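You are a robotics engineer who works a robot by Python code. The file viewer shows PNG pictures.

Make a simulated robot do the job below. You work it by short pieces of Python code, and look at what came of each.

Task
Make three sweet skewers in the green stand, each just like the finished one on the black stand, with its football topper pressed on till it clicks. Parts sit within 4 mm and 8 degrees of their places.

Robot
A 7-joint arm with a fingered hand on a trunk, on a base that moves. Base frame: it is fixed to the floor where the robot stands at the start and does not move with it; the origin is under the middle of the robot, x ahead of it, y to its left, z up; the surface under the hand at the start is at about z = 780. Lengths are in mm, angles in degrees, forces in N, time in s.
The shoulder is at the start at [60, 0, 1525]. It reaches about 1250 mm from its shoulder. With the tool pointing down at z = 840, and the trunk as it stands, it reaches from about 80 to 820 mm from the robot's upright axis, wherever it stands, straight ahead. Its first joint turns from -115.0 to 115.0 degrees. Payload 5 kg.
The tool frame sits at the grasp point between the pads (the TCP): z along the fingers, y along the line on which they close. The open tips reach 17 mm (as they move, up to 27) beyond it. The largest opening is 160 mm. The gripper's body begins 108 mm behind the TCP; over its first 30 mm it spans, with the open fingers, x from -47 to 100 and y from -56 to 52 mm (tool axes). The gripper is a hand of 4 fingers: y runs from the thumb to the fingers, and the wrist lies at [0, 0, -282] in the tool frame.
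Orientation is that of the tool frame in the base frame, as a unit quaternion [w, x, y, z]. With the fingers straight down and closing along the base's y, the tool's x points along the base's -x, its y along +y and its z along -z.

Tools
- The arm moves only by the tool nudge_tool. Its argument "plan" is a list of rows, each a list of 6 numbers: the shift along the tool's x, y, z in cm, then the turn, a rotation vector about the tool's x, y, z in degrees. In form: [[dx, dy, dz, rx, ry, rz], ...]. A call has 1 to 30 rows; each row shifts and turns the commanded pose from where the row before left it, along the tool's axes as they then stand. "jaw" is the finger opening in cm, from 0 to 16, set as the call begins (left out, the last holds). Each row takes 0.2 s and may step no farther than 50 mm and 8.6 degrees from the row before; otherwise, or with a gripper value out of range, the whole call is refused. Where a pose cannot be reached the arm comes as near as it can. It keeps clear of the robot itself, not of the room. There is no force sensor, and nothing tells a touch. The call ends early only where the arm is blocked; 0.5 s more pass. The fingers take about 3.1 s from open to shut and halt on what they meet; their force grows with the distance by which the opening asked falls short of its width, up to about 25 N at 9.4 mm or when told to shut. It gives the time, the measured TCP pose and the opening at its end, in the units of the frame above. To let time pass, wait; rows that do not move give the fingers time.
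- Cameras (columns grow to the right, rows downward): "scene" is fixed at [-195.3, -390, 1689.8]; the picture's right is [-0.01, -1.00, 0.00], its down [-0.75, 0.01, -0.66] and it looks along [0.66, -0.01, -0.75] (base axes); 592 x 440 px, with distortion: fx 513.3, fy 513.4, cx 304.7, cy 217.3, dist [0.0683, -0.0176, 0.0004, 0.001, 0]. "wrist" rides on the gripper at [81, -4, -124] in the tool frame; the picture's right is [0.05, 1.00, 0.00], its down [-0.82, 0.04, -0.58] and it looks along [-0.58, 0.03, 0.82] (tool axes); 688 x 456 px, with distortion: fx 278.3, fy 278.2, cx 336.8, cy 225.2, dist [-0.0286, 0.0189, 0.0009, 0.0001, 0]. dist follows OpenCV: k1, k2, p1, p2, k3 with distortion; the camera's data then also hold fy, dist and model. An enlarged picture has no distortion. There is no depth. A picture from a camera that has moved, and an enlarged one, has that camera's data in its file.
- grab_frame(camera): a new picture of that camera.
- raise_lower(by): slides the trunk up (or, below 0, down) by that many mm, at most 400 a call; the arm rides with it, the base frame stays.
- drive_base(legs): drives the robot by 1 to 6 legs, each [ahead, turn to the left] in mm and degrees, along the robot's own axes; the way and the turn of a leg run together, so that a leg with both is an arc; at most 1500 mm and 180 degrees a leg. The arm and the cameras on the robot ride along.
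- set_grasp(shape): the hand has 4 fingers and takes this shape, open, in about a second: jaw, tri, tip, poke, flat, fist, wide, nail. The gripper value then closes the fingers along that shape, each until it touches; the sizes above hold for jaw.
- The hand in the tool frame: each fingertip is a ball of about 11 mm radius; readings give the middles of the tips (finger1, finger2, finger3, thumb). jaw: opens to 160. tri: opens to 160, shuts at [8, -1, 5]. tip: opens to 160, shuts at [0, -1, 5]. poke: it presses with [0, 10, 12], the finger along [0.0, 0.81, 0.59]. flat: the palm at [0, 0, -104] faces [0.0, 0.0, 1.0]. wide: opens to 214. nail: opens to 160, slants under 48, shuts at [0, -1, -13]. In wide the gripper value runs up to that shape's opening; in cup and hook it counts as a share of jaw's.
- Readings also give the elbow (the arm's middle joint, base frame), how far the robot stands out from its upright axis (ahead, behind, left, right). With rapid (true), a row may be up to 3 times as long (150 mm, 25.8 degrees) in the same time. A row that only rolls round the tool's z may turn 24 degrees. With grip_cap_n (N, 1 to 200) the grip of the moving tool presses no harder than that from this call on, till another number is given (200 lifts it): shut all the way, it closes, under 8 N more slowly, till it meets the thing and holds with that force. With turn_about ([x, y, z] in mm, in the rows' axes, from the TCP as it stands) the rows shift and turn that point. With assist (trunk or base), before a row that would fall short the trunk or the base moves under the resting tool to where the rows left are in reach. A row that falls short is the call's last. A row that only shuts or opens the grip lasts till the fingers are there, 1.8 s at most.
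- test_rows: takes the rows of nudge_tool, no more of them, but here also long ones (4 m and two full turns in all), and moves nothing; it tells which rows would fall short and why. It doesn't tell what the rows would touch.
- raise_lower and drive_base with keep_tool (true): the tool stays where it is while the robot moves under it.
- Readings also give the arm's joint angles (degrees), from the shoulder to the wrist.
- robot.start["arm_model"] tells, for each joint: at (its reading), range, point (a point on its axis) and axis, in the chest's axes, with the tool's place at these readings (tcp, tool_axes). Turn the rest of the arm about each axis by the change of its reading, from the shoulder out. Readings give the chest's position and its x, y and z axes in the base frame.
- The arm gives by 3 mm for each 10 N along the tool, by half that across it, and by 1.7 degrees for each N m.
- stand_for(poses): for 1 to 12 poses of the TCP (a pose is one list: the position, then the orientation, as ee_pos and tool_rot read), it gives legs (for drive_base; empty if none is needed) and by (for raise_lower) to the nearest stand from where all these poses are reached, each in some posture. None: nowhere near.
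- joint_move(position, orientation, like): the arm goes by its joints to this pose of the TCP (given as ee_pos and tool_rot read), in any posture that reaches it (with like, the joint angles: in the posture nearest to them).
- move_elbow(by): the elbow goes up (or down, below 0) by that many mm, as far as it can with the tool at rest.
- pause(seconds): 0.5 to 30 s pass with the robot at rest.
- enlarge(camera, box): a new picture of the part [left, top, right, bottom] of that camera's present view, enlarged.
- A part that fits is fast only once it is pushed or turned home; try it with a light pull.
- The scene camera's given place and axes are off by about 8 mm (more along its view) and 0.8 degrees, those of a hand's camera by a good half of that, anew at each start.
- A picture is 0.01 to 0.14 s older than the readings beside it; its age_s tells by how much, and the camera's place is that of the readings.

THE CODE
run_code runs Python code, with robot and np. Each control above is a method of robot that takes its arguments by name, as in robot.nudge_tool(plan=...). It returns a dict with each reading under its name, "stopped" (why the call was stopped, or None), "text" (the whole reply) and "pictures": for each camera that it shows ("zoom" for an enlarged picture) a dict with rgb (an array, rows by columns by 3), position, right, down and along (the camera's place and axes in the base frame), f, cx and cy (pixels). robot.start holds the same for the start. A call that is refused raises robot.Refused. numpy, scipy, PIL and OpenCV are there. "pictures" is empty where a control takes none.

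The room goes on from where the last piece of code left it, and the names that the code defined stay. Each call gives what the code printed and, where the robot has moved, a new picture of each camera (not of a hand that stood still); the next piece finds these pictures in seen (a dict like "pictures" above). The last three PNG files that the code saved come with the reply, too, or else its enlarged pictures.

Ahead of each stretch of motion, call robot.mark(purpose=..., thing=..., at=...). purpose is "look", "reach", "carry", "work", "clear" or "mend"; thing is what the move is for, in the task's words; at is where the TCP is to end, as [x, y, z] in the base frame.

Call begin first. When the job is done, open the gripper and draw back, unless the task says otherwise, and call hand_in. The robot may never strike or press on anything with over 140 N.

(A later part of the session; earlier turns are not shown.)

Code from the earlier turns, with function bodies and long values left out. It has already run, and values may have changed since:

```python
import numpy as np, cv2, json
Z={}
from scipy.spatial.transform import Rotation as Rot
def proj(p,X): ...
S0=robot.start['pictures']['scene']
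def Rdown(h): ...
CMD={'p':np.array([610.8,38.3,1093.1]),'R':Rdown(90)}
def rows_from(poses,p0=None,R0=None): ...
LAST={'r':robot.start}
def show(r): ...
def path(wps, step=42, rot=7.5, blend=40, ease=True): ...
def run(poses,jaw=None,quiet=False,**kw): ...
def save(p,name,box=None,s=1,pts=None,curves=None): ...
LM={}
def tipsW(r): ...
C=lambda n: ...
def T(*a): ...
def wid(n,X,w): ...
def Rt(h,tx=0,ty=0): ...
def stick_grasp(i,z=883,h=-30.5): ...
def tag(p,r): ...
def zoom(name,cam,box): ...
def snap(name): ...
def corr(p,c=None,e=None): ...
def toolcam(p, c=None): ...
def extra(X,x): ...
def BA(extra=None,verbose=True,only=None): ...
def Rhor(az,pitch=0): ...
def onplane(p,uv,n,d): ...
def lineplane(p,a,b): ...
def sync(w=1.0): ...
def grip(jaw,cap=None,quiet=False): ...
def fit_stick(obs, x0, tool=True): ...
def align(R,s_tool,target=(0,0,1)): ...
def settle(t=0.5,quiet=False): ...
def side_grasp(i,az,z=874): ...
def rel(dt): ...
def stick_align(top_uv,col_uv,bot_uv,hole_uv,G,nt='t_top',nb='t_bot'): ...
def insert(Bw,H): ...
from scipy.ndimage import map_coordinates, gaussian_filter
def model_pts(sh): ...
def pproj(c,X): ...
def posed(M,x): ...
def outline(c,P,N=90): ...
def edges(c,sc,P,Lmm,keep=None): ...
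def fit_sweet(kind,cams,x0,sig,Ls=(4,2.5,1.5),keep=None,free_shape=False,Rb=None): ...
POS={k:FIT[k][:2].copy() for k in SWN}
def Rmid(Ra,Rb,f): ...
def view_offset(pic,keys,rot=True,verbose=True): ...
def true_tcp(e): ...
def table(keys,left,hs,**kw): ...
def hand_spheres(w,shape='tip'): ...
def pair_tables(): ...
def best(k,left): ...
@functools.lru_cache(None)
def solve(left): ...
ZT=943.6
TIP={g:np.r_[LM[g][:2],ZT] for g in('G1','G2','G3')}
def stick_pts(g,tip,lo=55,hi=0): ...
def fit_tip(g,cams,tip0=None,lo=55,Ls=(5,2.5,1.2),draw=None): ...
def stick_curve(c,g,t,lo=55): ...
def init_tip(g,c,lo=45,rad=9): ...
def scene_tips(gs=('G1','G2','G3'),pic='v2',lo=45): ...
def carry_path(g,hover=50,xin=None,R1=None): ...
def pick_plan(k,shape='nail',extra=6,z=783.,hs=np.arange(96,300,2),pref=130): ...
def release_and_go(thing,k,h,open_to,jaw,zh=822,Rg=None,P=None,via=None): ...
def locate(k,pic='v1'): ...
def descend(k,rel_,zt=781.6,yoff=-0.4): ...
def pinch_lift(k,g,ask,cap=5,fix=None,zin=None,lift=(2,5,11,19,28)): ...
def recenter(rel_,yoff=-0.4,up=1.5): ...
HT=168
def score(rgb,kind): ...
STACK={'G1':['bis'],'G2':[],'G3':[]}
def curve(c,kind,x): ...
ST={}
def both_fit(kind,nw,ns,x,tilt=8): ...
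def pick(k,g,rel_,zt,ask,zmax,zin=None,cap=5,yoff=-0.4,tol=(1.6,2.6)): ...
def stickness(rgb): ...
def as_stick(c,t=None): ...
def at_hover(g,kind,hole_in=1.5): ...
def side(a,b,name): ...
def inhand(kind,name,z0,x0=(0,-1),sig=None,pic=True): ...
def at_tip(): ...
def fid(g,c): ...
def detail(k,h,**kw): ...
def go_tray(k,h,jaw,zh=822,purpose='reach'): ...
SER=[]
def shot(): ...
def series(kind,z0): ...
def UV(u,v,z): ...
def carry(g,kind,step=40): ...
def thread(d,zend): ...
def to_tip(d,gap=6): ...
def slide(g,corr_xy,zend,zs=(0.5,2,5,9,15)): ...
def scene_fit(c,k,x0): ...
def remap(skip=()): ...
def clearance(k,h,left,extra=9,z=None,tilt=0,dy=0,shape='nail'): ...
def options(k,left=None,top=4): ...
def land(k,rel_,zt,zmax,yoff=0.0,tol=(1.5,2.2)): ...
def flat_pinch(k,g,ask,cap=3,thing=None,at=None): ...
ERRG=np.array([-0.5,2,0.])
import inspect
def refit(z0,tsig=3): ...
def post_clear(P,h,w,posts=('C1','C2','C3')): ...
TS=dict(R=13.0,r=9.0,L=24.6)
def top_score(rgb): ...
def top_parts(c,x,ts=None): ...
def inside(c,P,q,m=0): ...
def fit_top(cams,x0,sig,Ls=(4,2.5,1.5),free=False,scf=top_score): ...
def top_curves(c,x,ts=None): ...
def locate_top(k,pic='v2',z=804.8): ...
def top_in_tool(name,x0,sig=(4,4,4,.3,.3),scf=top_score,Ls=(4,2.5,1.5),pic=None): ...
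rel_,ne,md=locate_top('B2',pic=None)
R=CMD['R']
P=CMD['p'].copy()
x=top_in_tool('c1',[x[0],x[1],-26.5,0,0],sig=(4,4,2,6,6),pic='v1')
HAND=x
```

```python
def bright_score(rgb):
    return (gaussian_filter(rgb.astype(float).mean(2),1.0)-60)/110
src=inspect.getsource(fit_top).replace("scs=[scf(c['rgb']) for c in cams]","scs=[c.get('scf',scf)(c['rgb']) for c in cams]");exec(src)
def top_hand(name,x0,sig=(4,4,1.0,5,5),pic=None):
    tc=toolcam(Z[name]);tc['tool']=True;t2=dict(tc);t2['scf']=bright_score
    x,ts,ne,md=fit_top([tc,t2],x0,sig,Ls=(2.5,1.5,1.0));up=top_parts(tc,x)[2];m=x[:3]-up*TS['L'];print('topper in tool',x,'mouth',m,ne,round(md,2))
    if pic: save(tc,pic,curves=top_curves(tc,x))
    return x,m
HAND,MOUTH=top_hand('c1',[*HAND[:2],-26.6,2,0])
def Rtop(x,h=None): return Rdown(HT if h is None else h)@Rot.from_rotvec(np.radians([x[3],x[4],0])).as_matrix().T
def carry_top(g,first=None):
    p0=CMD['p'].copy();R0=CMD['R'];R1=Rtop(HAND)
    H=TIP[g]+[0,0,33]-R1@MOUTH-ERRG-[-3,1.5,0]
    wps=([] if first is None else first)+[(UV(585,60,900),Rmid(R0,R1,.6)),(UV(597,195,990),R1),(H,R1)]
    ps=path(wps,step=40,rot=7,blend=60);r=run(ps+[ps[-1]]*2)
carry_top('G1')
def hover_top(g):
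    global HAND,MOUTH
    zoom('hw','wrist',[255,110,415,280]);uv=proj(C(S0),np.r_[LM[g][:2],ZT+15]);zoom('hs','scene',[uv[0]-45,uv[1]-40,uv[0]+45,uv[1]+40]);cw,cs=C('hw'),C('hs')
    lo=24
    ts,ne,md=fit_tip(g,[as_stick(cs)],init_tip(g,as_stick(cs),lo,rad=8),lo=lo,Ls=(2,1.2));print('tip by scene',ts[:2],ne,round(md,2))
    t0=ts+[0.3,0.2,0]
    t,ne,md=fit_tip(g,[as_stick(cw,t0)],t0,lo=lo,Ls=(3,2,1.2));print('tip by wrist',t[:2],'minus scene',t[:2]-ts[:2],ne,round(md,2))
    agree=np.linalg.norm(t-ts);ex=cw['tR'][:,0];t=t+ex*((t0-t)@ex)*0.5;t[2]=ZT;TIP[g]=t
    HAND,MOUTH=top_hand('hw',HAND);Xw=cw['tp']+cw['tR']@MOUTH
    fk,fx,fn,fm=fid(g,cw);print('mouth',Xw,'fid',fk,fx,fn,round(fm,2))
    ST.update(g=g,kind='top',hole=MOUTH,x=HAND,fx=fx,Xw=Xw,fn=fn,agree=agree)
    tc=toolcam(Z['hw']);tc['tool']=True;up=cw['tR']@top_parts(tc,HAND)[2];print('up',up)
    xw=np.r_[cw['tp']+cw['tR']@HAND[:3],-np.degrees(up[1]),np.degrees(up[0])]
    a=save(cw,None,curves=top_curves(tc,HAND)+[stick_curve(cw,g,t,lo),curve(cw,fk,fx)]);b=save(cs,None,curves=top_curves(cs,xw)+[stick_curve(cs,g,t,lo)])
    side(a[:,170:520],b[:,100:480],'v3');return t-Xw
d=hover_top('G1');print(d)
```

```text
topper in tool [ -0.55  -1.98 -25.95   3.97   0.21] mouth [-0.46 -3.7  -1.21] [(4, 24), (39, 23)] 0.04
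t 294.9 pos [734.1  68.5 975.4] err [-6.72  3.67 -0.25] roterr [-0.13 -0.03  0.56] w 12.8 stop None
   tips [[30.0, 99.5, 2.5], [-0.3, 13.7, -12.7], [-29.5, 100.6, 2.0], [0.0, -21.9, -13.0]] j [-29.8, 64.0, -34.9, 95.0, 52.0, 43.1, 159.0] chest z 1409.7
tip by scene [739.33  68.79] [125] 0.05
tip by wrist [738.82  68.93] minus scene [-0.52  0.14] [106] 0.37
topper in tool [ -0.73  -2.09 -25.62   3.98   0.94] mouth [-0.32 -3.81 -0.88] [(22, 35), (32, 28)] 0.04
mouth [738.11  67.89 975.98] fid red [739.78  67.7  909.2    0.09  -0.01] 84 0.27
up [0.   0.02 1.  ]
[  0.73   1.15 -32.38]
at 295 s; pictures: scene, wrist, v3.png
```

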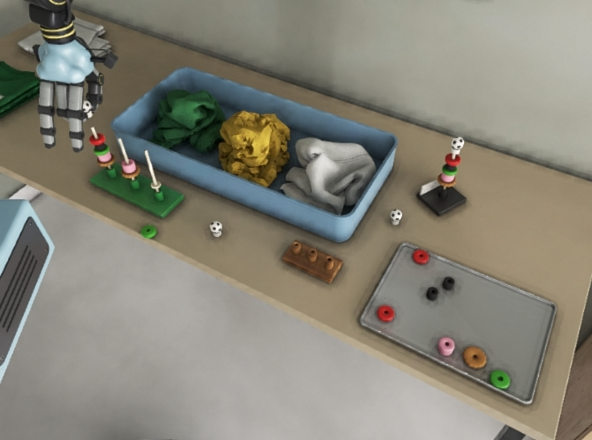

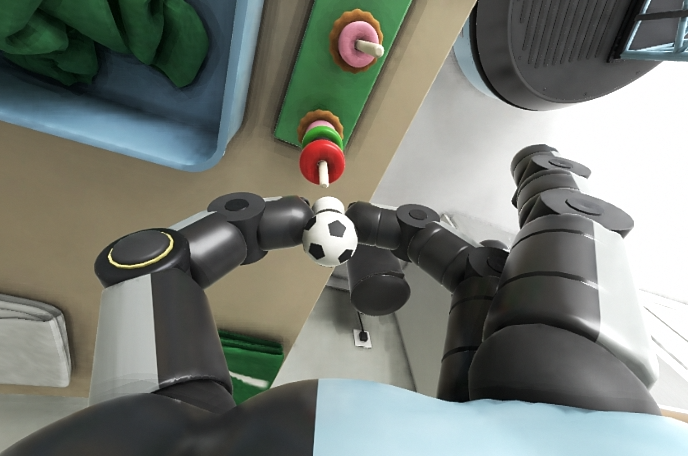

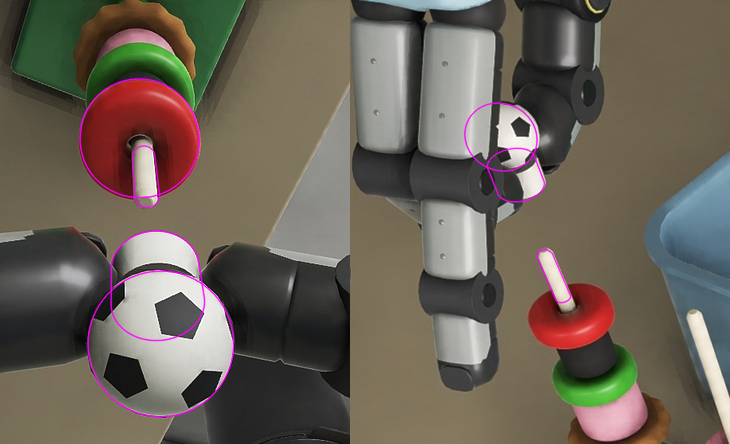

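```python
def to_tip2(d,gap=4):
    R=CMD['R'];p0=CMD['p'].copy();err=np.array(LAST['r']['ee_pos'])-p0;d=d+[0,0,gap]+0.6*(err-np.array([-4.0,1.6,0.3]))
    return run([(p0+d*[min(1,f*2),min(1,f*2),f],R) for f in (0.2,0.5,0.78,0.94,1,1,1)])
def at_tip_top():
    g=ST['g'];zoom('tw','wrist',[255,110,415,280]);uv=proj(C(S0),TIP[g]);zoom('ts','scene',[uv[0]-32,uv[1]-28,uv[0]+32,uv[1]+28]);cw,cs=C('tw'),C('ts')
    x,m=top_hand('tw',HAND);Xw=cw['tp']+cw['tR']@m;d1=TIP[g]-Xw
    fk,fx,fn,fm=fid(g,cw);d2=d1+np.r_[fx[:2]-ST['fx'][:2],0]
    print('by readings',d1,'by sight',d2,fn,round(fm,2))
    d=0.3*d1+0.7*d2 if fn>30 and ST['fn']>30 and np.linalg.norm(d2-d1)<3.5 else d1
    tc=toolcam(Z['tw']);tc['tool']=True;up=cw['tR']@top_parts(tc,x)[2]
    xw=np.r_[cw['tp']+cw['tR']@x[:3]+d1-d,-np.degrees(up[1]),np.degrees(up[0])]
    a=save(cw,None,curves=top_curves(tc,x)+[curve(cw,fk,fx),stick_curve(cw,g,TIP[g]+d-d1,24)]);b=save(cs,None,curves=top_curves(cs,xw)+[stick_curve(cs,g,TIP[g],24)])
    side(a[:,170:520],b[:,60:540],'v2');return d
to_tip2(d);d=at_tip_top();print(d)
```

```text
t 296.4 pos [736.7  69.  946.1] err [-3.21  1.78 -0.84] roterr [-0.13 -0.03  0.56] w 12.8 stop None
   tips [[30.0, 99.5, 2.5], [-0.3, 13.7, -12.7], [-29.5, 100.6, 2.0], [0.0, -21.9, -13.0]] j [-29.4, 66.8, -34.2, 93.5, 53.9, 42.2, 158.1] chest z 1409.0
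topper in tool [ -0.7   -2.09 -25.61   3.9    0.7 ] mouth [-0.4  -3.78 -0.87] [(30, 31), (26, 27)] 0.05
by readings [-1.71  0.51 -3.19] by sight [-1.3  -0.48 -3.19] 82 0.18
[-1.43 -0.19 -3.19]
at 296 s; pictures: scene, wrist, v2.png
```

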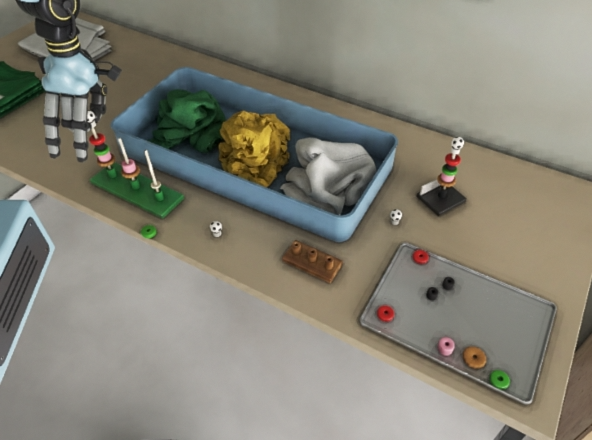

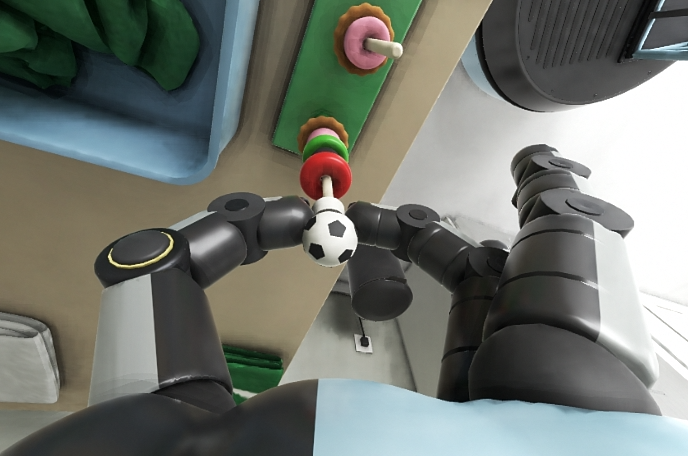

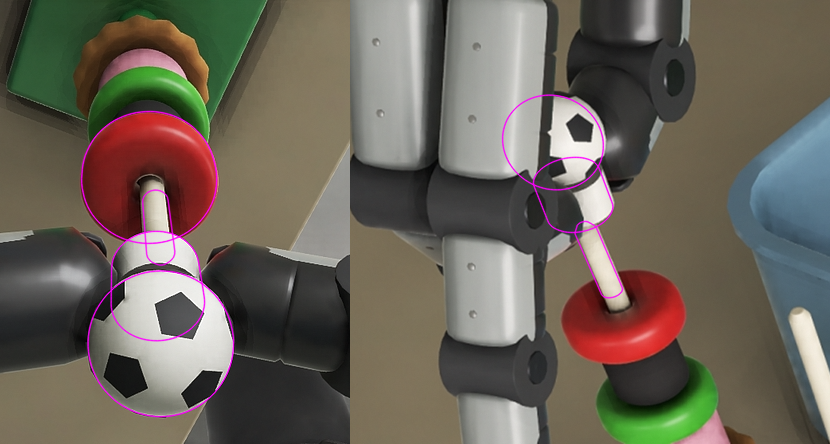

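```python
robot.mark(purpose='work',thing='football topper',at=[*LM['G1'][:2].tolist(),931.5])
R=CMD['R'];p0=CMD['p'].copy()+[-1.0,-0.4,0]
run([(p0-[0,0,z],R) for z in (0.3,1,2.5,4.5,7,9.5,9.5)])
def look_top(g,pic='v2'):
    zoom('tw','wrist',[255,110,415,280]);uv=proj(C(S0),TIP[g]);zoom('ts','scene',[uv[0]-32,uv[1]-26,uv[0]+32,uv[1]+30]);cw,cs=C('tw'),C('ts')
    x,m=top_hand('tw',HAND,sig=(4,4,3,6,6));Xw=cw['tp']+cw['tR']@m
    rx,sh,ne,md,E=fit_sweet('red',[toolcam(Z['tw'])],[*(m[:2]),m[2]+Xw[2]-909.2,0,0],[3,3,2,4,4],Ls=(4,2.5,1.5))
    tc=toolcam(Z['tw']);tc['tool']=True;up=cw['tR']@top_parts(tc,x)[2]
    print('mouth world',Xw,'up',up,'red in tool',rx,ne,'mouth over red centre',rx[2]-m[2],'(model 23.3)')
    xw=np.r_[cw['tp']+cw['tR']@x[:3],-np.degrees(up[1]),np.degrees(up[0])]
    a=save(cw,None,curves=top_curves(tc,x)+[curve(tc,'red',rx)]);b=save(cs,None,curves=top_curves(cs,xw))
    side(a[:,170:520],b[:,60:540],pic);return Xw
Xw=look_top('G1')
```

```text
t 297.9 pos [735.6  69.4 936.5] err [-3.31  2.58 -0.94] roterr [-0.13 -0.03  0.56] w 12.8 stop None
   tips [[30.0, 99.5, 2.5], [-0.3, 13.7, -12.7], [-29.5, 100.6, 2.0], [0.0, -21.9, -13.0]] j [-29.1, 67.5, -33.7, 93.3, 54.4, 41.5, 157.8] chest z 1409.0
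topper in tool [ -0.72  -2.08 -25.59   4.     0.76] mouth [-0.39 -3.81 -0.85] [(40, 31), (30, 29)] 0.06
mouth world [739.27  68.89 937.12] up [0.   0.01 1.  ] red in tool [ 1.94 -6.64 24.57  0.54 -2.71] [71] mouth over red centre 25.413395175435095 (model 23.3)
at 298 s; pictures: scene, wrist, v2.png
```

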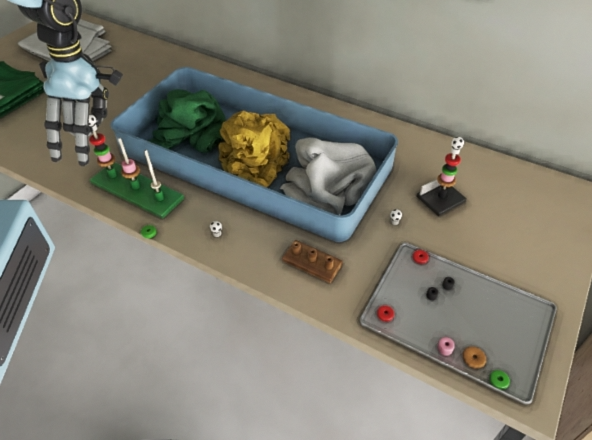

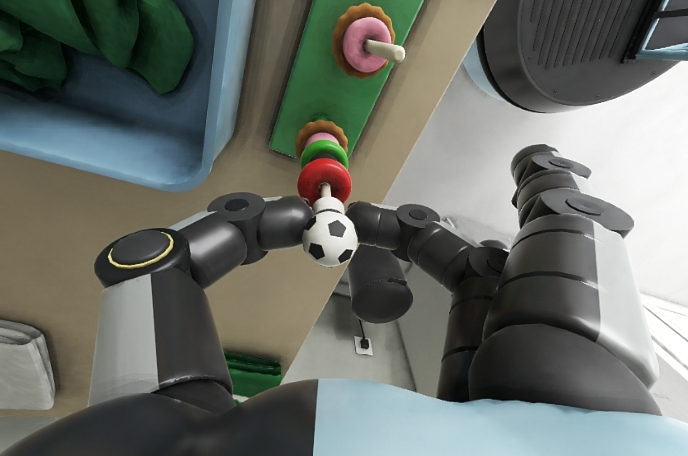

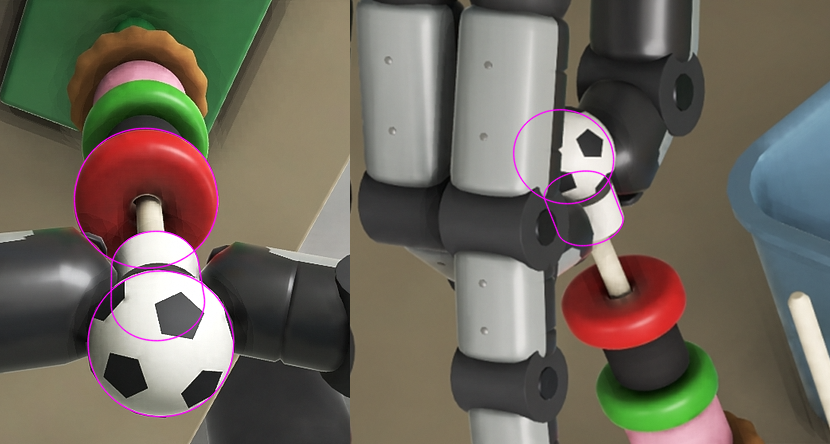

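```python
R=CMD['R'];p0=CMD['p'].copy();lat=np.r_[LM['G1'][:2]-Xw[:2],0]*0.75
run([(p0+lat*f-[0,0,z],R) for f,z in ((.3,0),(.7,0),(1,0.3),(1,1.2),(1,3),(1,5),(1,7),(1,9),(1,9))],jaw=3,grip_cap_n=15)
Xw=look_top('G1')
```

```text
t 299.8 pos [736.4  66.6 928.7] err [-2.89  4.02  0.26] roterr [-0.13 -0.03  0.56] w 11.4 stop None
   tips [[29.5, 95.5, 4.6], [-0.1, 12.7, -13.4], [-29.8, 95.3, 3.7], [-0.2, -21.3, -15.1]] j [-28.5, 68.2, -33.3, 92.8, 54.6, 41.2, 157.5] chest z 1409.1
topper in tool [ -0.88  -1.83 -26.89   3.96   1.74] mouth [-0.13 -3.54 -2.16] [(43, 31), (23, 29)] 0.06
mouth world [739.87  65.69 930.59] up [0.   0.03 1.  ] red in tool [ 1.09 -5.32 20.06 -5.69  6.42] [68] mouth over red centre 22.216849552596457 (model 23.3)
at 300 s; pictures: scene, wrist, v2.png
```

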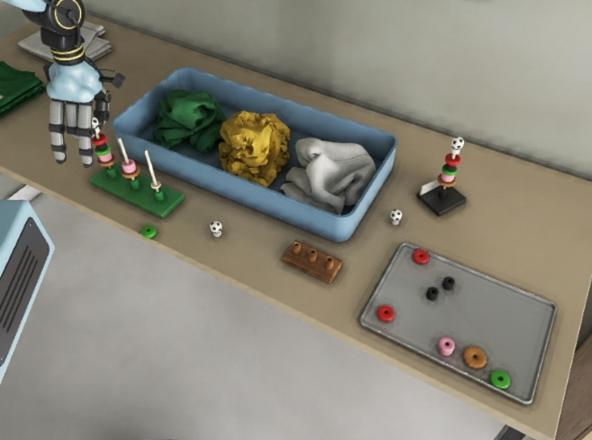

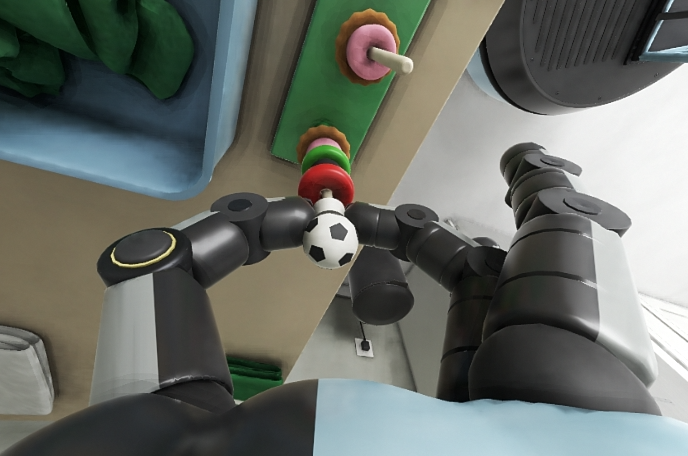

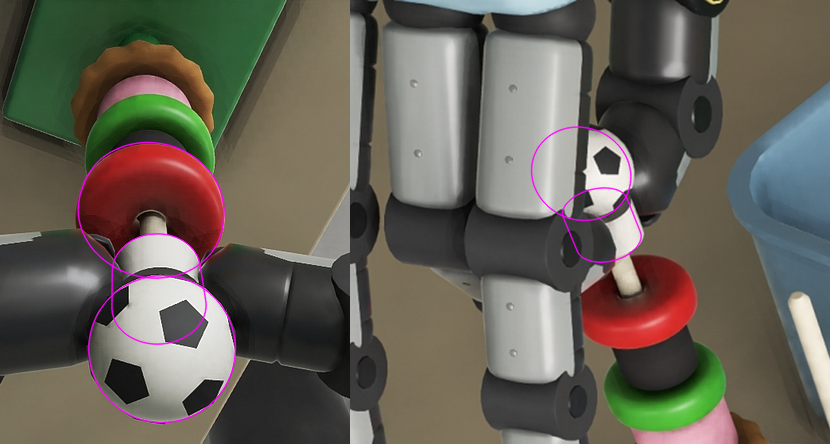

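```python
R=CMD['R'];p0=CMD['p'].copy()
run([(p0-[0,0,z],R) for z in (1.5,3,4.3,5,5)])
Xw=look_top('G1')
```

```text
t 300.9 pos [736.   66.  926.5] err [-3.29  3.42  3.06] roterr [-0.06 -0.12  0.47] w 12.5 stop None
   tips [[29.5, 95.5, 4.6], [-0.1, 12.7, -13.4], [-29.8, 95.3, 3.7], [-0.2, -21.3, -15.1]] j [-28.4, 68.3, -33.2, 92.7, 54.7, 40.9, 157.3] chest z 1409.1
topper in tool [ -0.92  -1.76 -28.29   3.77   1.86] mouth [-0.11 -3.39 -3.56] [(42, 27), (23, 29)] 0.05
mouth world [739.83  65.15 930.08] up [0.   0.03 1.  ] red in tool [ 1.21 -5.2  17.09 -0.21 -2.  ] [63] mouth over red centre 20.65060044794658 (model 23.3)
at 301 s; pictures: scene, wrist, v2.png
```

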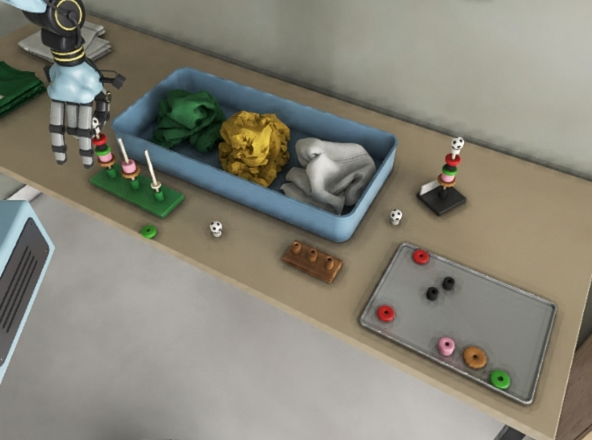

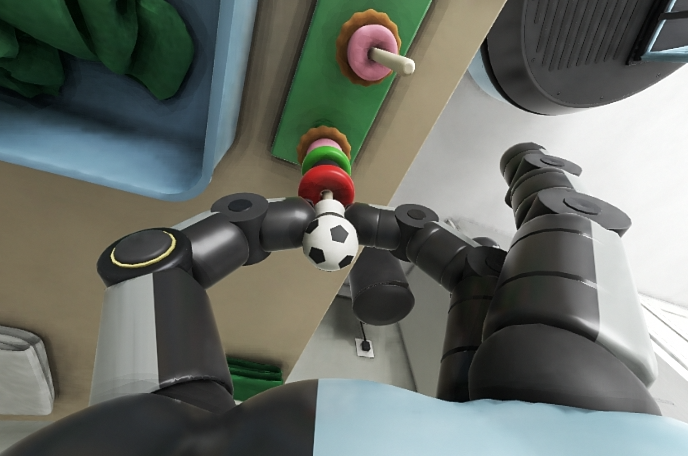

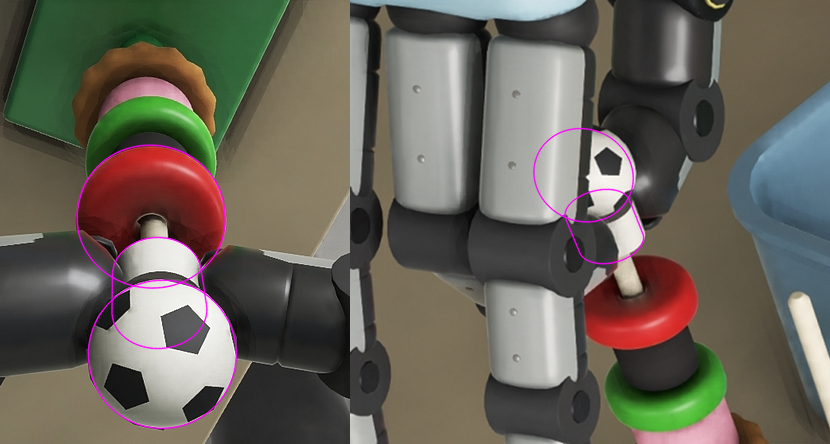

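```python
uvs=proj(C(S0),np.r_[LM['G1'][:2],885]);BX=[uvs[0]-40,uvs[1]-42,uvs[0]+40,uvs[1]+38];zoom('pl0','scene',BX)
R=CMD['R'];p0=CMD['p'].copy()
robot.mark(purpose='work',thing='football topper',at=[*LM['G1'][:2].tolist(),936])
run([(p0+[0,0,z],R) for z in (2,5,8,11,13,13)])
zoom('pl1','scene',BX);Xw=look_top('G1');side(Z['pl0']['rgb'].astype(np.uint8),Z['pl1']['rgb'].astype(np.uint8),'v1')
```

```text
t 302.2 pos [735.2  65.4 935.7] err [-4.09  2.82 -0.74] roterr [-0.13 -0.03  0.56] w 11.2 stop None
   tips [[29.5, 95.5, 4.6], [-0.1, 12.7, -13.4], [-29.8, 95.3, 3.7], [-0.2, -21.3, -15.1]] j [-28.5, 67.6, -33.6, 93.2, 54.3, 41.4, 157.4] chest z 1409.0
topper in tool [ -0.71  -1.85 -26.79   3.93   1.04] mouth [-0.25 -3.55 -2.06] [(42, 29), (26, 27)] 0.06
mouth world [738.98  64.71 937.43] up [0.   0.02 1.  ] red in tool [ 0.8  -5.4  18.58 -0.92 -2.5 ] [63] mouth over red centre 20.633736648437083 (model 23.3)
at 302 s; pictures: scene, wrist, v2.png, v1.png
```

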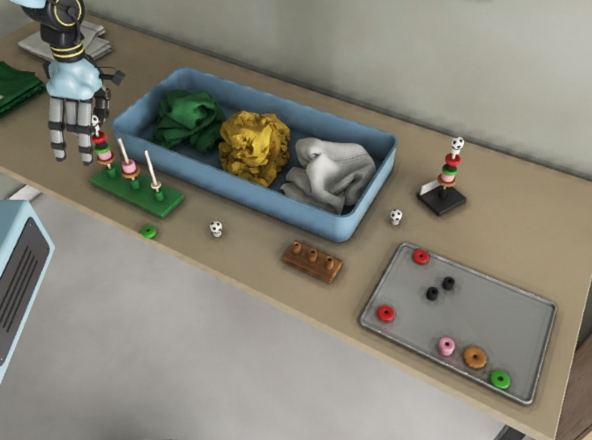

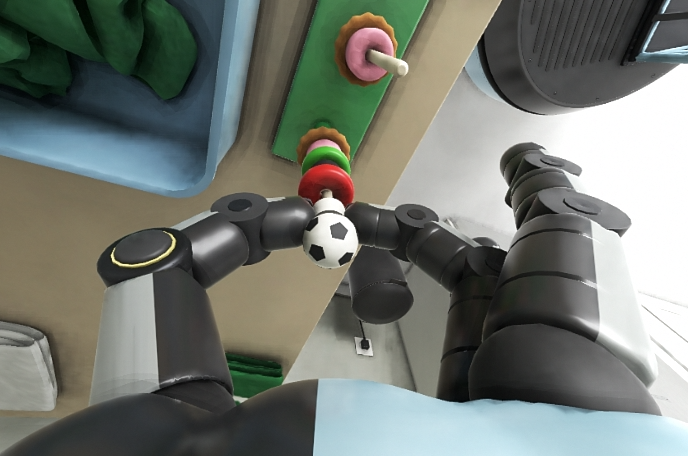

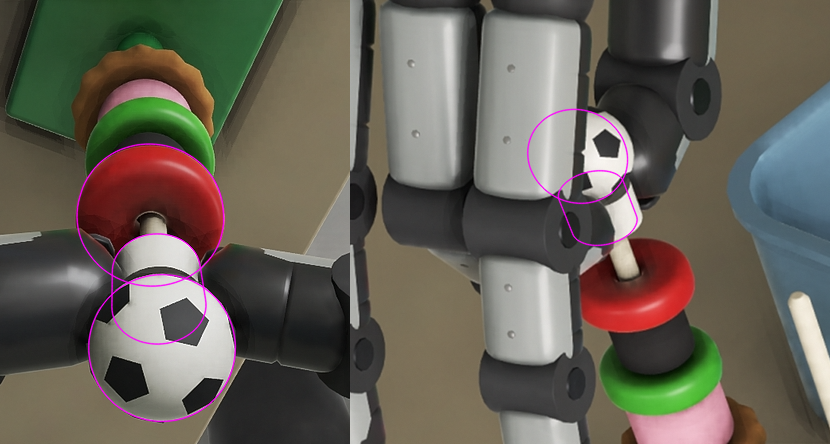

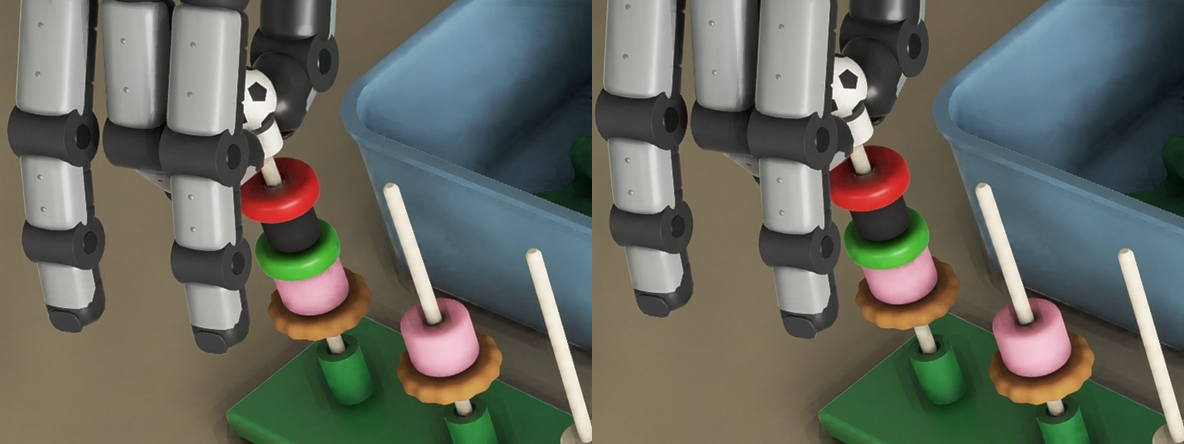

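```python
R=CMD['R'];p0=CMD['p'].copy()
run([(p0-[0,0,z],R) for z in (2,4.5,6.5,7.6,7.6)])
STACK['G1'].append('top')
print([ (j['range']) for j in robot.start['arm_model']['joints']] if 'joints' in robot.start['arm_model'] else robot.start['arm_model'])
def Rroll(R,a): return R@Rot.from_rotvec([0,0,np.radians(a)]).as_matrix()
def test(poses): 
    t=robot.test_rows(plan=rows_from(poses))['text'];return t
C1=np.r_[LM['C1'][:2],827.]
for h in (170,200,220):
  for az in (-62,-75):
    ps=[(np.r_[LM['G1'][:2],1000],Rdown(168)),(np.r_[POS['green2'],950],Rdown(220)),(np.r_[POS['green2'],782],Rdown(220)),(np.r_[POS['green2'],850],Rdown(220)),(C1+[0,0,20],Rdown(h)),(C1,Rdown(h)),(C1+[0,0,60],Rdown(h)),(C1+[-10,30,30],Rhor(az,-10)),(C1,Rhor(az,-10))]
    print(h,az,test(ps)[:420])
print(Rhor(-70,-10),Rhor(-70,10))
```

```text
t 303.3 pos [734.7  66.1 929. ] err [-4.59  3.52  0.16] roterr [-0.13 -0.03  0.56] w 11.7 stop None
   tips [[29.5, 95.5, 4.6], [-0.1, 12.7, -13.4], [-29.8, 95.3, 3.7], [-0.2, -21.3, -15.1]] j [-28.5, 68.0, -33.2, 93.1, 54.6, 40.9, 157.4] chest z 1409.1
{'at': [-7.9, 49.83, -4.63, 117.55, 15.88, 13.18, -100.56], 'range': [[-112.0, 112.0], [-18.0, 155.0], [-147.0, 147.0], [2.0, 147.0], [-164.0, 164.0], [-115.0, 115.0], [-172.0, 172.0]], 'point': [[59.9, -0.2, -99.9], [59.9, -0.2, 0.1], [173.2, 15.6, 96.7], [465.7, 52.6, 289.2], [540.7, 50.8, 155.1], [611.0, 37.9, -149.9], [611.1, 38.0, -219.9]], 'axis': [[0.0001, 0.0001, -1.0], [-0.1375, 0.9905, 0.0001], [0.7569, 0.105, 0.6451], [-0.0855, 0.9944, -0.0616], [0.2245, -0.041, -0.9736], [0.1834, 0.983, 0.0009], [0.0003, 0.0009, -1.0]], 'slides': [False, False, False, False, False, False, False], 'tcp': [611.1, 38.2, -431.7], 'tool_axes': [[-1.0, 0.0002, -0.0003], [0.0002, 1.0, 0.0009], [0.0003, 0.0009, -1.0]]}
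170 -62 every row is in reach
fingertips at the last pose, as now bent (base frame): [[417.0, -440.0, 856.0], [478.0, -382.0, 829.0], [412.0, -431.0, 797.0], [507.0, -364.0, 830.0]]
170 -75 every row is in reach
fingertips at the last pose, as now bent (base frame): [[407.0, -421.0, 856.0], [480.0, -378.0, 829.0], [404.0, -411.0, 797.0], [512.0, -367.0, 830.0]]
200 -62 every row is in reach
fingertips at the last pose, as now bent (base frame): [[417.0, -440.0, 856.0], [478.0, -382.0, 829.0], [412.0, -431.0, 797.0], [507.0, -364.0, 830.0]]
200 -75 every row is in reach
fingertips at the last pose, as now bent (base frame): [[407.0, -421.0, 856.0], [480.0, -378.0, 829.0], [404.0, -411.0, 797.0], [512.0, -367.0, 830.0]]
220 -62 every row is in reach
fingertips at the last pose, as now bent (base frame): [[417.0, -440.0, 856.0], [478.0, -382.0, 829.0], [412.0, -431.0, 797.0], [507.0, -364.0, 830.0]]
220 -75 every row is in reach
fingertips at the last pose, as now bent (base frame): [[407.0, -421.0, 856.0], [480.0, -378.0, 829.0], [404.0, -411.0, 797.0], [512.0, -367.0, 830.0]]
[[ 0.06 -0.94  0.34]
 [-0.16 -0.34 -0.93]
 [ 0.98  0.   -0.17]] [[-0.06 -0.94  0.34]
 [ 0.16 -0.34 -0.93]
 [ 0.98  0.    0.17]]
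at 303 s; pictures: scene, wrist
```

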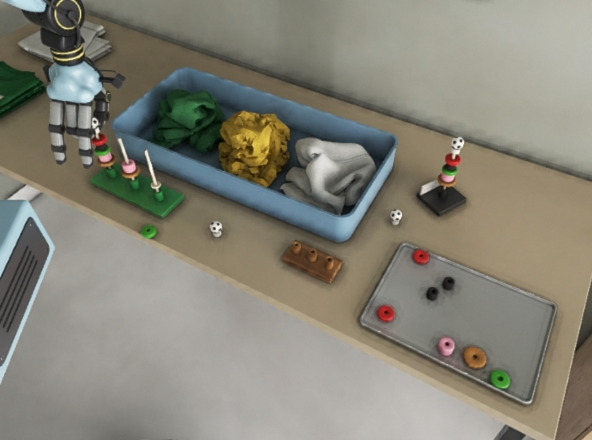

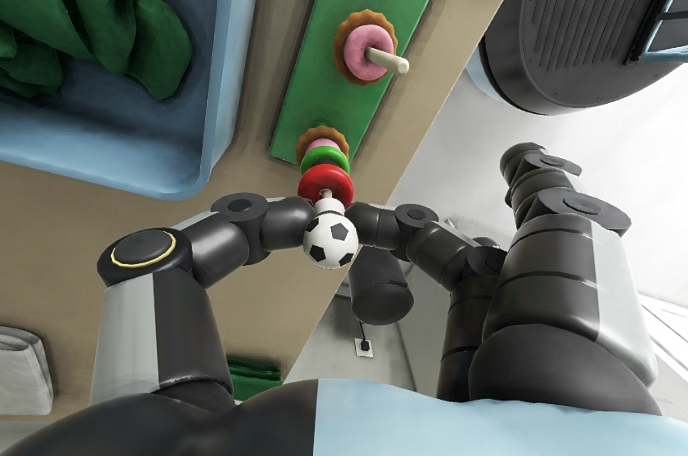

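```python
def Rcd(az,pitch): return Rroll(Rhor(az,pitch),180)
base=[(np.r_[LM['G1'][:2],1000],Rdown(168)),(np.r_[POS['green2'],950],Rdown(220)),(np.r_[POS['green2'],782],Rdown(220)),(np.r_[POS['green2'],850],Rdown(220)),(C1+[0,0,20],Rdown(200)),(C1+[0,0,60],Rdown(200)),(C1+[-10,30,30],Rhor(-70,-10)),(C1,Rhor(-70,-10)),(C1+[0,0,60],Rhor(-70,-10))]
G2h=np.r_[LM['G2'][:2],1010]
for sg in (1,-1):
    ps=list(base)
    for f in (0.25,0.5,0.75,1.0):
        ps.append((C1+[0,0,60]+(UV(560,250,1010)-C1-[0,0,60])*f,Rroll(Rhor(-70+40*f,-10+15*f),sg*180*f)))
    ps+=[(G2h,Rcd(-30,5)),(G2h-[0,0,80],Rcd(-30,5))]
    print(sg,test(ps)[:700])
```

```text
1 would fall short: row 11, 12, 13, 14, 15 (row 11: joint 6, 7 at its end (1 is at the shoulder); short by 33.0 mm and 17.0 degrees; another posture of the arm reaches the last pose; with assist the robot looks for a place from which the rows are in reach)
fingertips at the last pose, as now bent (base frame): [[749.0, 81.0, 900.0], [692.0, 19.0, 929.0], [745.0, 84.0, 960.0], [673.0, -9.0, 928.0]]
-1 every row is in reach
fingertips at the last pose, as now bent (base frame): [[749.0, 81.0, 900.0], [692.0, 19.0, 929.0], [745.0, 84.0, 960.0], [673.0, -9.0, 928.0]]
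at 303 s; pictures: scene, wrist
```

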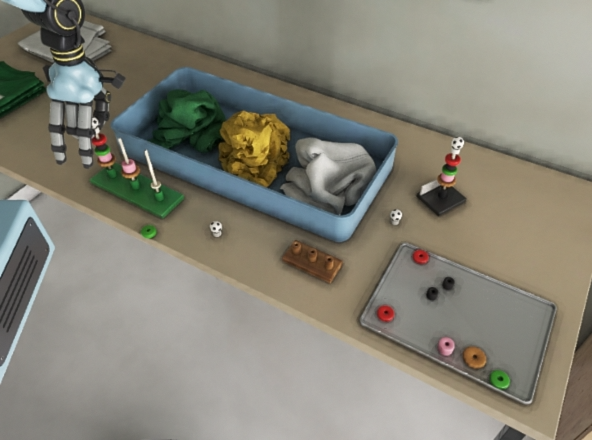

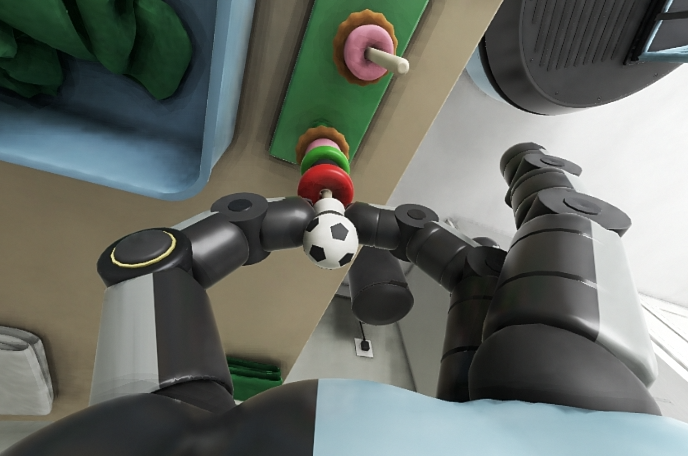

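```python
p0=CMD['p'].copy();R0=CMD['R'];R1=Rdown(220)
robot.mark(purpose='clear',thing='football topper',at=[738,66,1000])
grip(39,cap=8)
H=np.r_[POS['green2'],820]-[-2,1.5,0]
ps=path([(np.r_[p0[:2],1005],R0),(np.r_[UV(505,262,0)[:2],990],Rmid(R0,R1,.8)),(H+[0,0,70],R1),(H,R1)],step=42,rot=7.5,blend=30)
n1=next(i for i,(p,_) in enumerate(ps) if p[2]>985)+1
print(len(ps),[np.round(p) for p,_ in ps[:8]])
robot.mark(purpose='mend',thing='green ring',at=[*POS['green2'].tolist(),781])
r=run(ps+[ps[-1]]*2)
zoom('loc','wrist',[215,105,455,285]);c=C('loc')
x,sh,ne,md,E=fit_sweet('gre',[c],[*POS['green2'],786.3,0,0],[6,6,.01,.01,.01],Ls=(6,3,1.5));rel_=c['tR'].T@(x[:3]-c['tp']);print(x,rel_,ne,md)
save(c,'v1',curves=[curve(c,'gre',x)])
uv=proj(C(S0),np.r_[LM['G1'][:2],900]);zoom('st','scene',[uv[0]-50,uv[1]-50,uv[0]+70,uv[1]+50]);save(Z['st'],'v2')
```

```text
t 304.9 pos [734.6  63.9 929.9] err [-4.69  1.32  1.06] roterr [-0.13 -0.03  0.56] w 39.2 stop None
   tips [[29.9, 124.3, -14.0], [-0.1, 30.1, -10.8], [-29.8, 123.4, -14.2], [-0.4, -32.7, -13.3]] j [-28.5, 68.1, -33.2, 93.1, 54.6, 40.9, 157.4] chest z 1409.0
13 [array([739.,  63., 949.]), array([737.,  61., 989.]), array([ 717.,   49., 1003.]), array([ 687.,   31., 1000.]), array([658.,  12., 998.]), array([628.,  -6., 995.]), array([599., -24., 993.]), array([575., -40., 984.])]
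t 308.1 pos [564.4 -53.  817.9] err [-1.51  1.61 -2.1 ] roterr [0.05 0.1  0.35] w 39.3 stop None
   tips [[29.9, 124.3, -14.0], [-0.1, 30.1, -10.8], [-30.7, 124.2, -13.8], [-0.4, -32.7, -13.3]] j [7.9, 67.3, 1.9, 114.3, 48.9, -2.3, 83.6] chest z 1409.0
[564.34 -53.42 786.3    0.    -0.  ] [ 0.17  0.35 31.83] [90] 0.15389632651147392
at 308 s; pictures: scene, wrist, v1.png, v2.png
```

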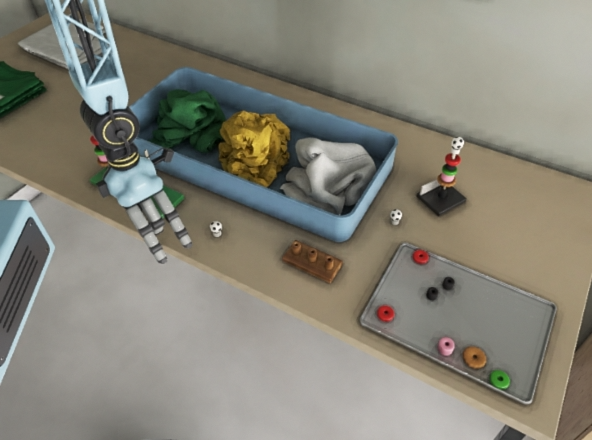

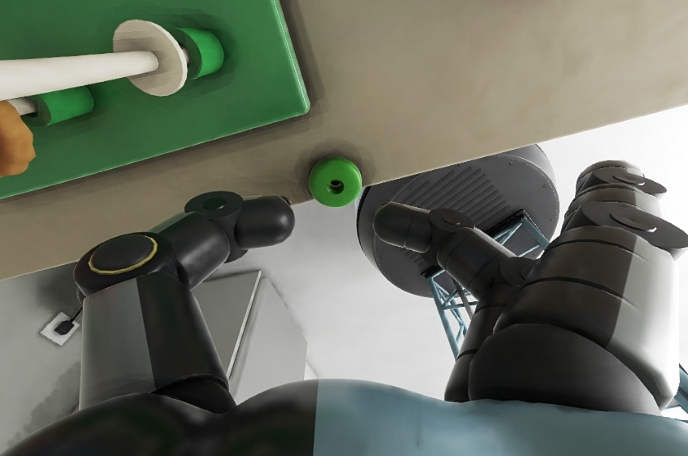

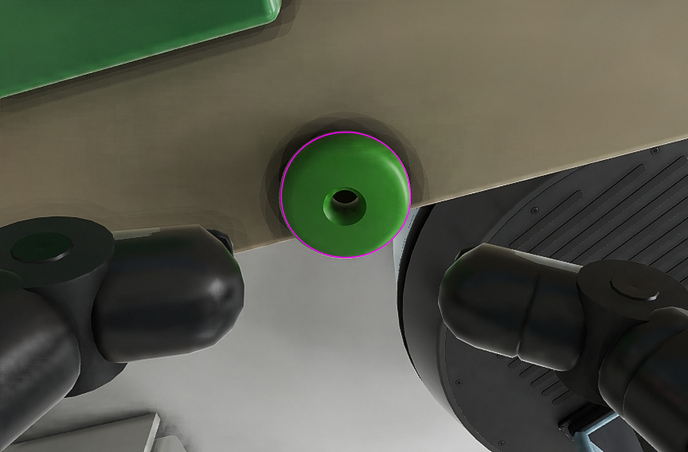

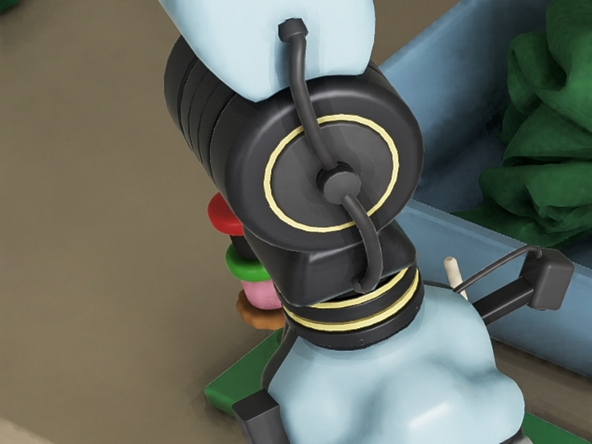

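```python
def loc_ring(kind,xy,zc,pic='v2'):
    zoom('loc','wrist',[255,130,415,270]);c=C('loc')
    x,sh,ne,md,E=fit_sweet(kind,[c],[*xy,zc,0,0],[6,6,.01,.01,.01],Ls=(6,3,1.5));rel_=c['tR'].T@(x[:3]-c['tp'])
    y,sh,ne2,md2,E=fit_sweet(kind,[c],x,[6,6,4,.01,.01],Ls=(2.5,1.5));rel2=c['tR'].T@(y[:3]-c['tp'])
    print('by height',rel_,ne,round(md,2),'| by size',rel2,round(md2,2))
    if pic: save(c,pic,curves=[curve(c,kind,y)])
    return rel_,rel2
r=descend('green2',rel_,780.8,-0.8)
ra,rb=loc_ring('gre',POS['green2'],786.3)
```

```text
t 309.5 pos [561.5 -54.9 784.8] err [-3.63  0.58  1.9 ] roterr [0.05 0.1  0.35] w 39.3 stop None
   tips [[29.9, 124.3, -14.0], [-0.1, 30.1, -10.8], [-30.7, 124.2, -13.8], [-0.4, -32.7, -13.3]] j [9.9, 71.5, 3.8, 111.7, 48.1, -4.7, 82.9] chest z 1409.0
by height [-0.09 -2.82 -1.77] [88] 0.29 | by size [ 1.32 -2.88 -3.83] 0.09
at 310 s; pictures: scene, wrist, v2.png
```

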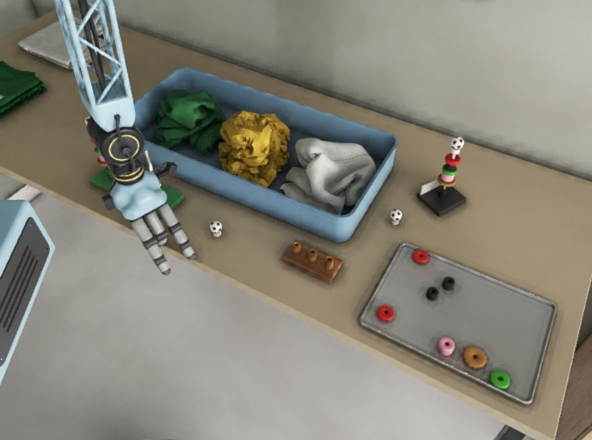

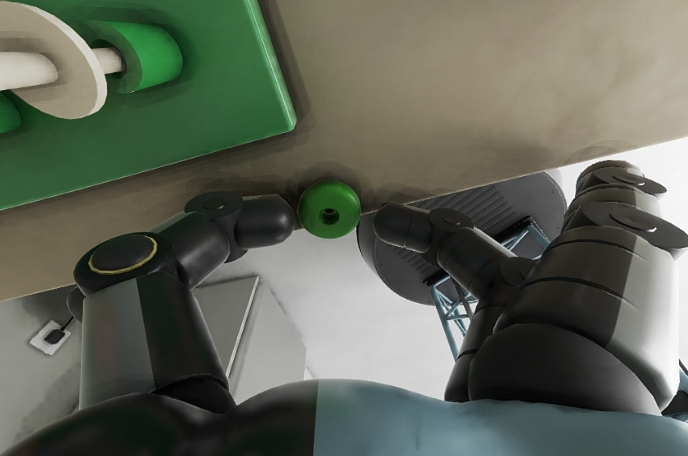

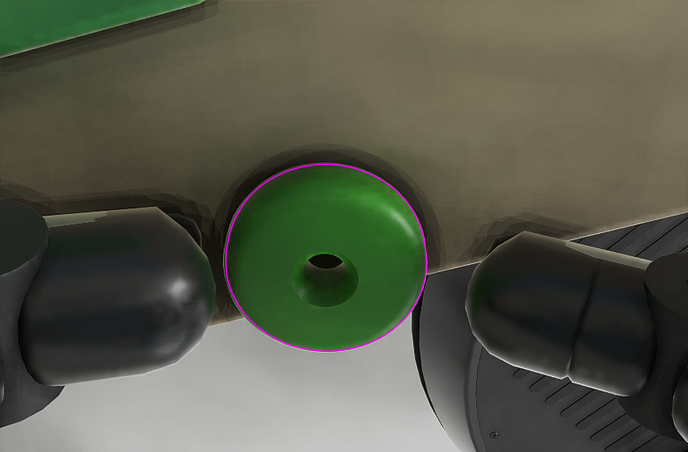

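```python
R=CMD['R'];P=CMD['p']+R@np.array([0.3,-2.0,0])-[0,0,2.6]
r=run([(P,R)]*3);ra,rb=loc_ring('gre',POS['green2'],786.3)
```

```text
t 310.2 pos [564.1 -54.2 780.1] err [-2.76  0.23 -0.2 ] roterr [0.1  0.21 0.35] w 39.3 stop None
   tips [[29.9, 124.3, -14.0], [-0.1, 30.1, -10.8], [-30.7, 124.2, -13.8], [-0.4, -32.7, -13.3]] j [9.7, 71.9, 3.7, 111.2, 48.2, -4.6, 83.0] chest z 1409.0
by height [ 0.45 -1.19 -6.3 ] [85] 0.13 | by size [ 0.96 -1.23 -7.06] 0.06
at 310 s; pictures: scene, wrist, v2.png
```

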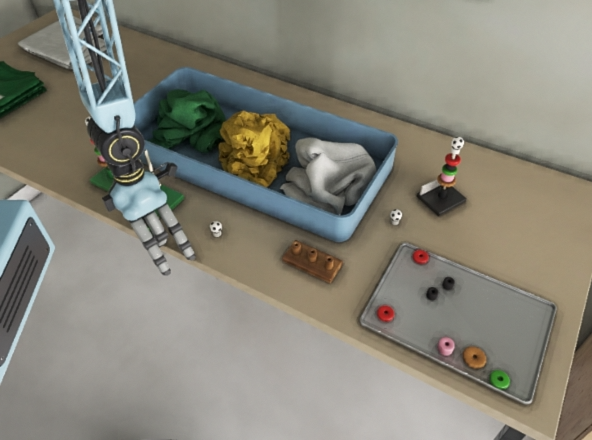

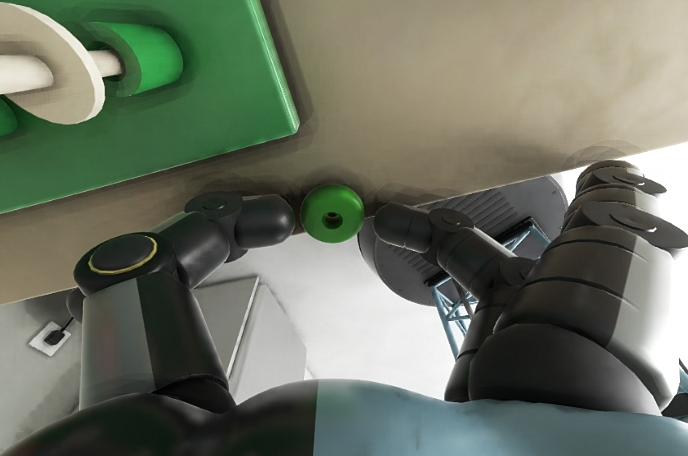

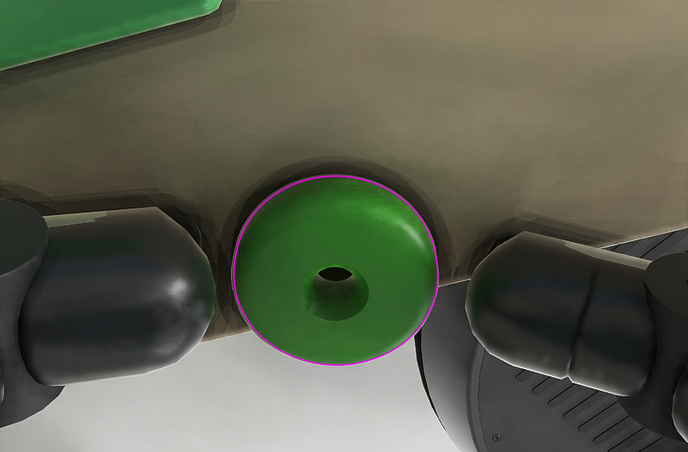

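```python
R=CMD['R'];P=CMD['p'].copy();SER.clear();shot();grip(21,3,quiet=True);shot()
run([(P+[0,0,z],R) for z in (0.5,1.2,2.2,4,6.5,8,8,8)],quiet=True);shot()
series('gre',-7)
```

```text
310.2 z 780.1 w 39.3 [[29.9, 124.3, -14.0], [-0.1, 30.1, -10.8], [-30.7, 124.2, -13.8], [-0.4, -32.7, -13.3]] fit [ 0.84 -1.16 -6.9   1.71 -0.61] | z fixed [ 0.9  -1.16] [84]
311.3 z 780.2 w 28.2 [[29.2, 118.7, -10.6], [-0.1, 23.1, -11.8], [-30.4, 118.6, -10.5], [0.1, -29.5, -13.8]] fit [ 0.12 -1.78 -6.62  0.97 -1.05] | z fixed [ 0.36 -1.82] [72]
313.1 z 788.6 w 24.6 [[30.1, 110.4, -4.3], [0.3, 21.9, -11.8], [-30.1, 111.0, -3.8], [-0.1, -27.5, -13.7]] fit [ 0.74 -2.02 -3.86 -7.83 -1.53] | z fixed [ 2.6  -2.09] [74]
at 313 s; pictures: scene, wrist, v1.png
```

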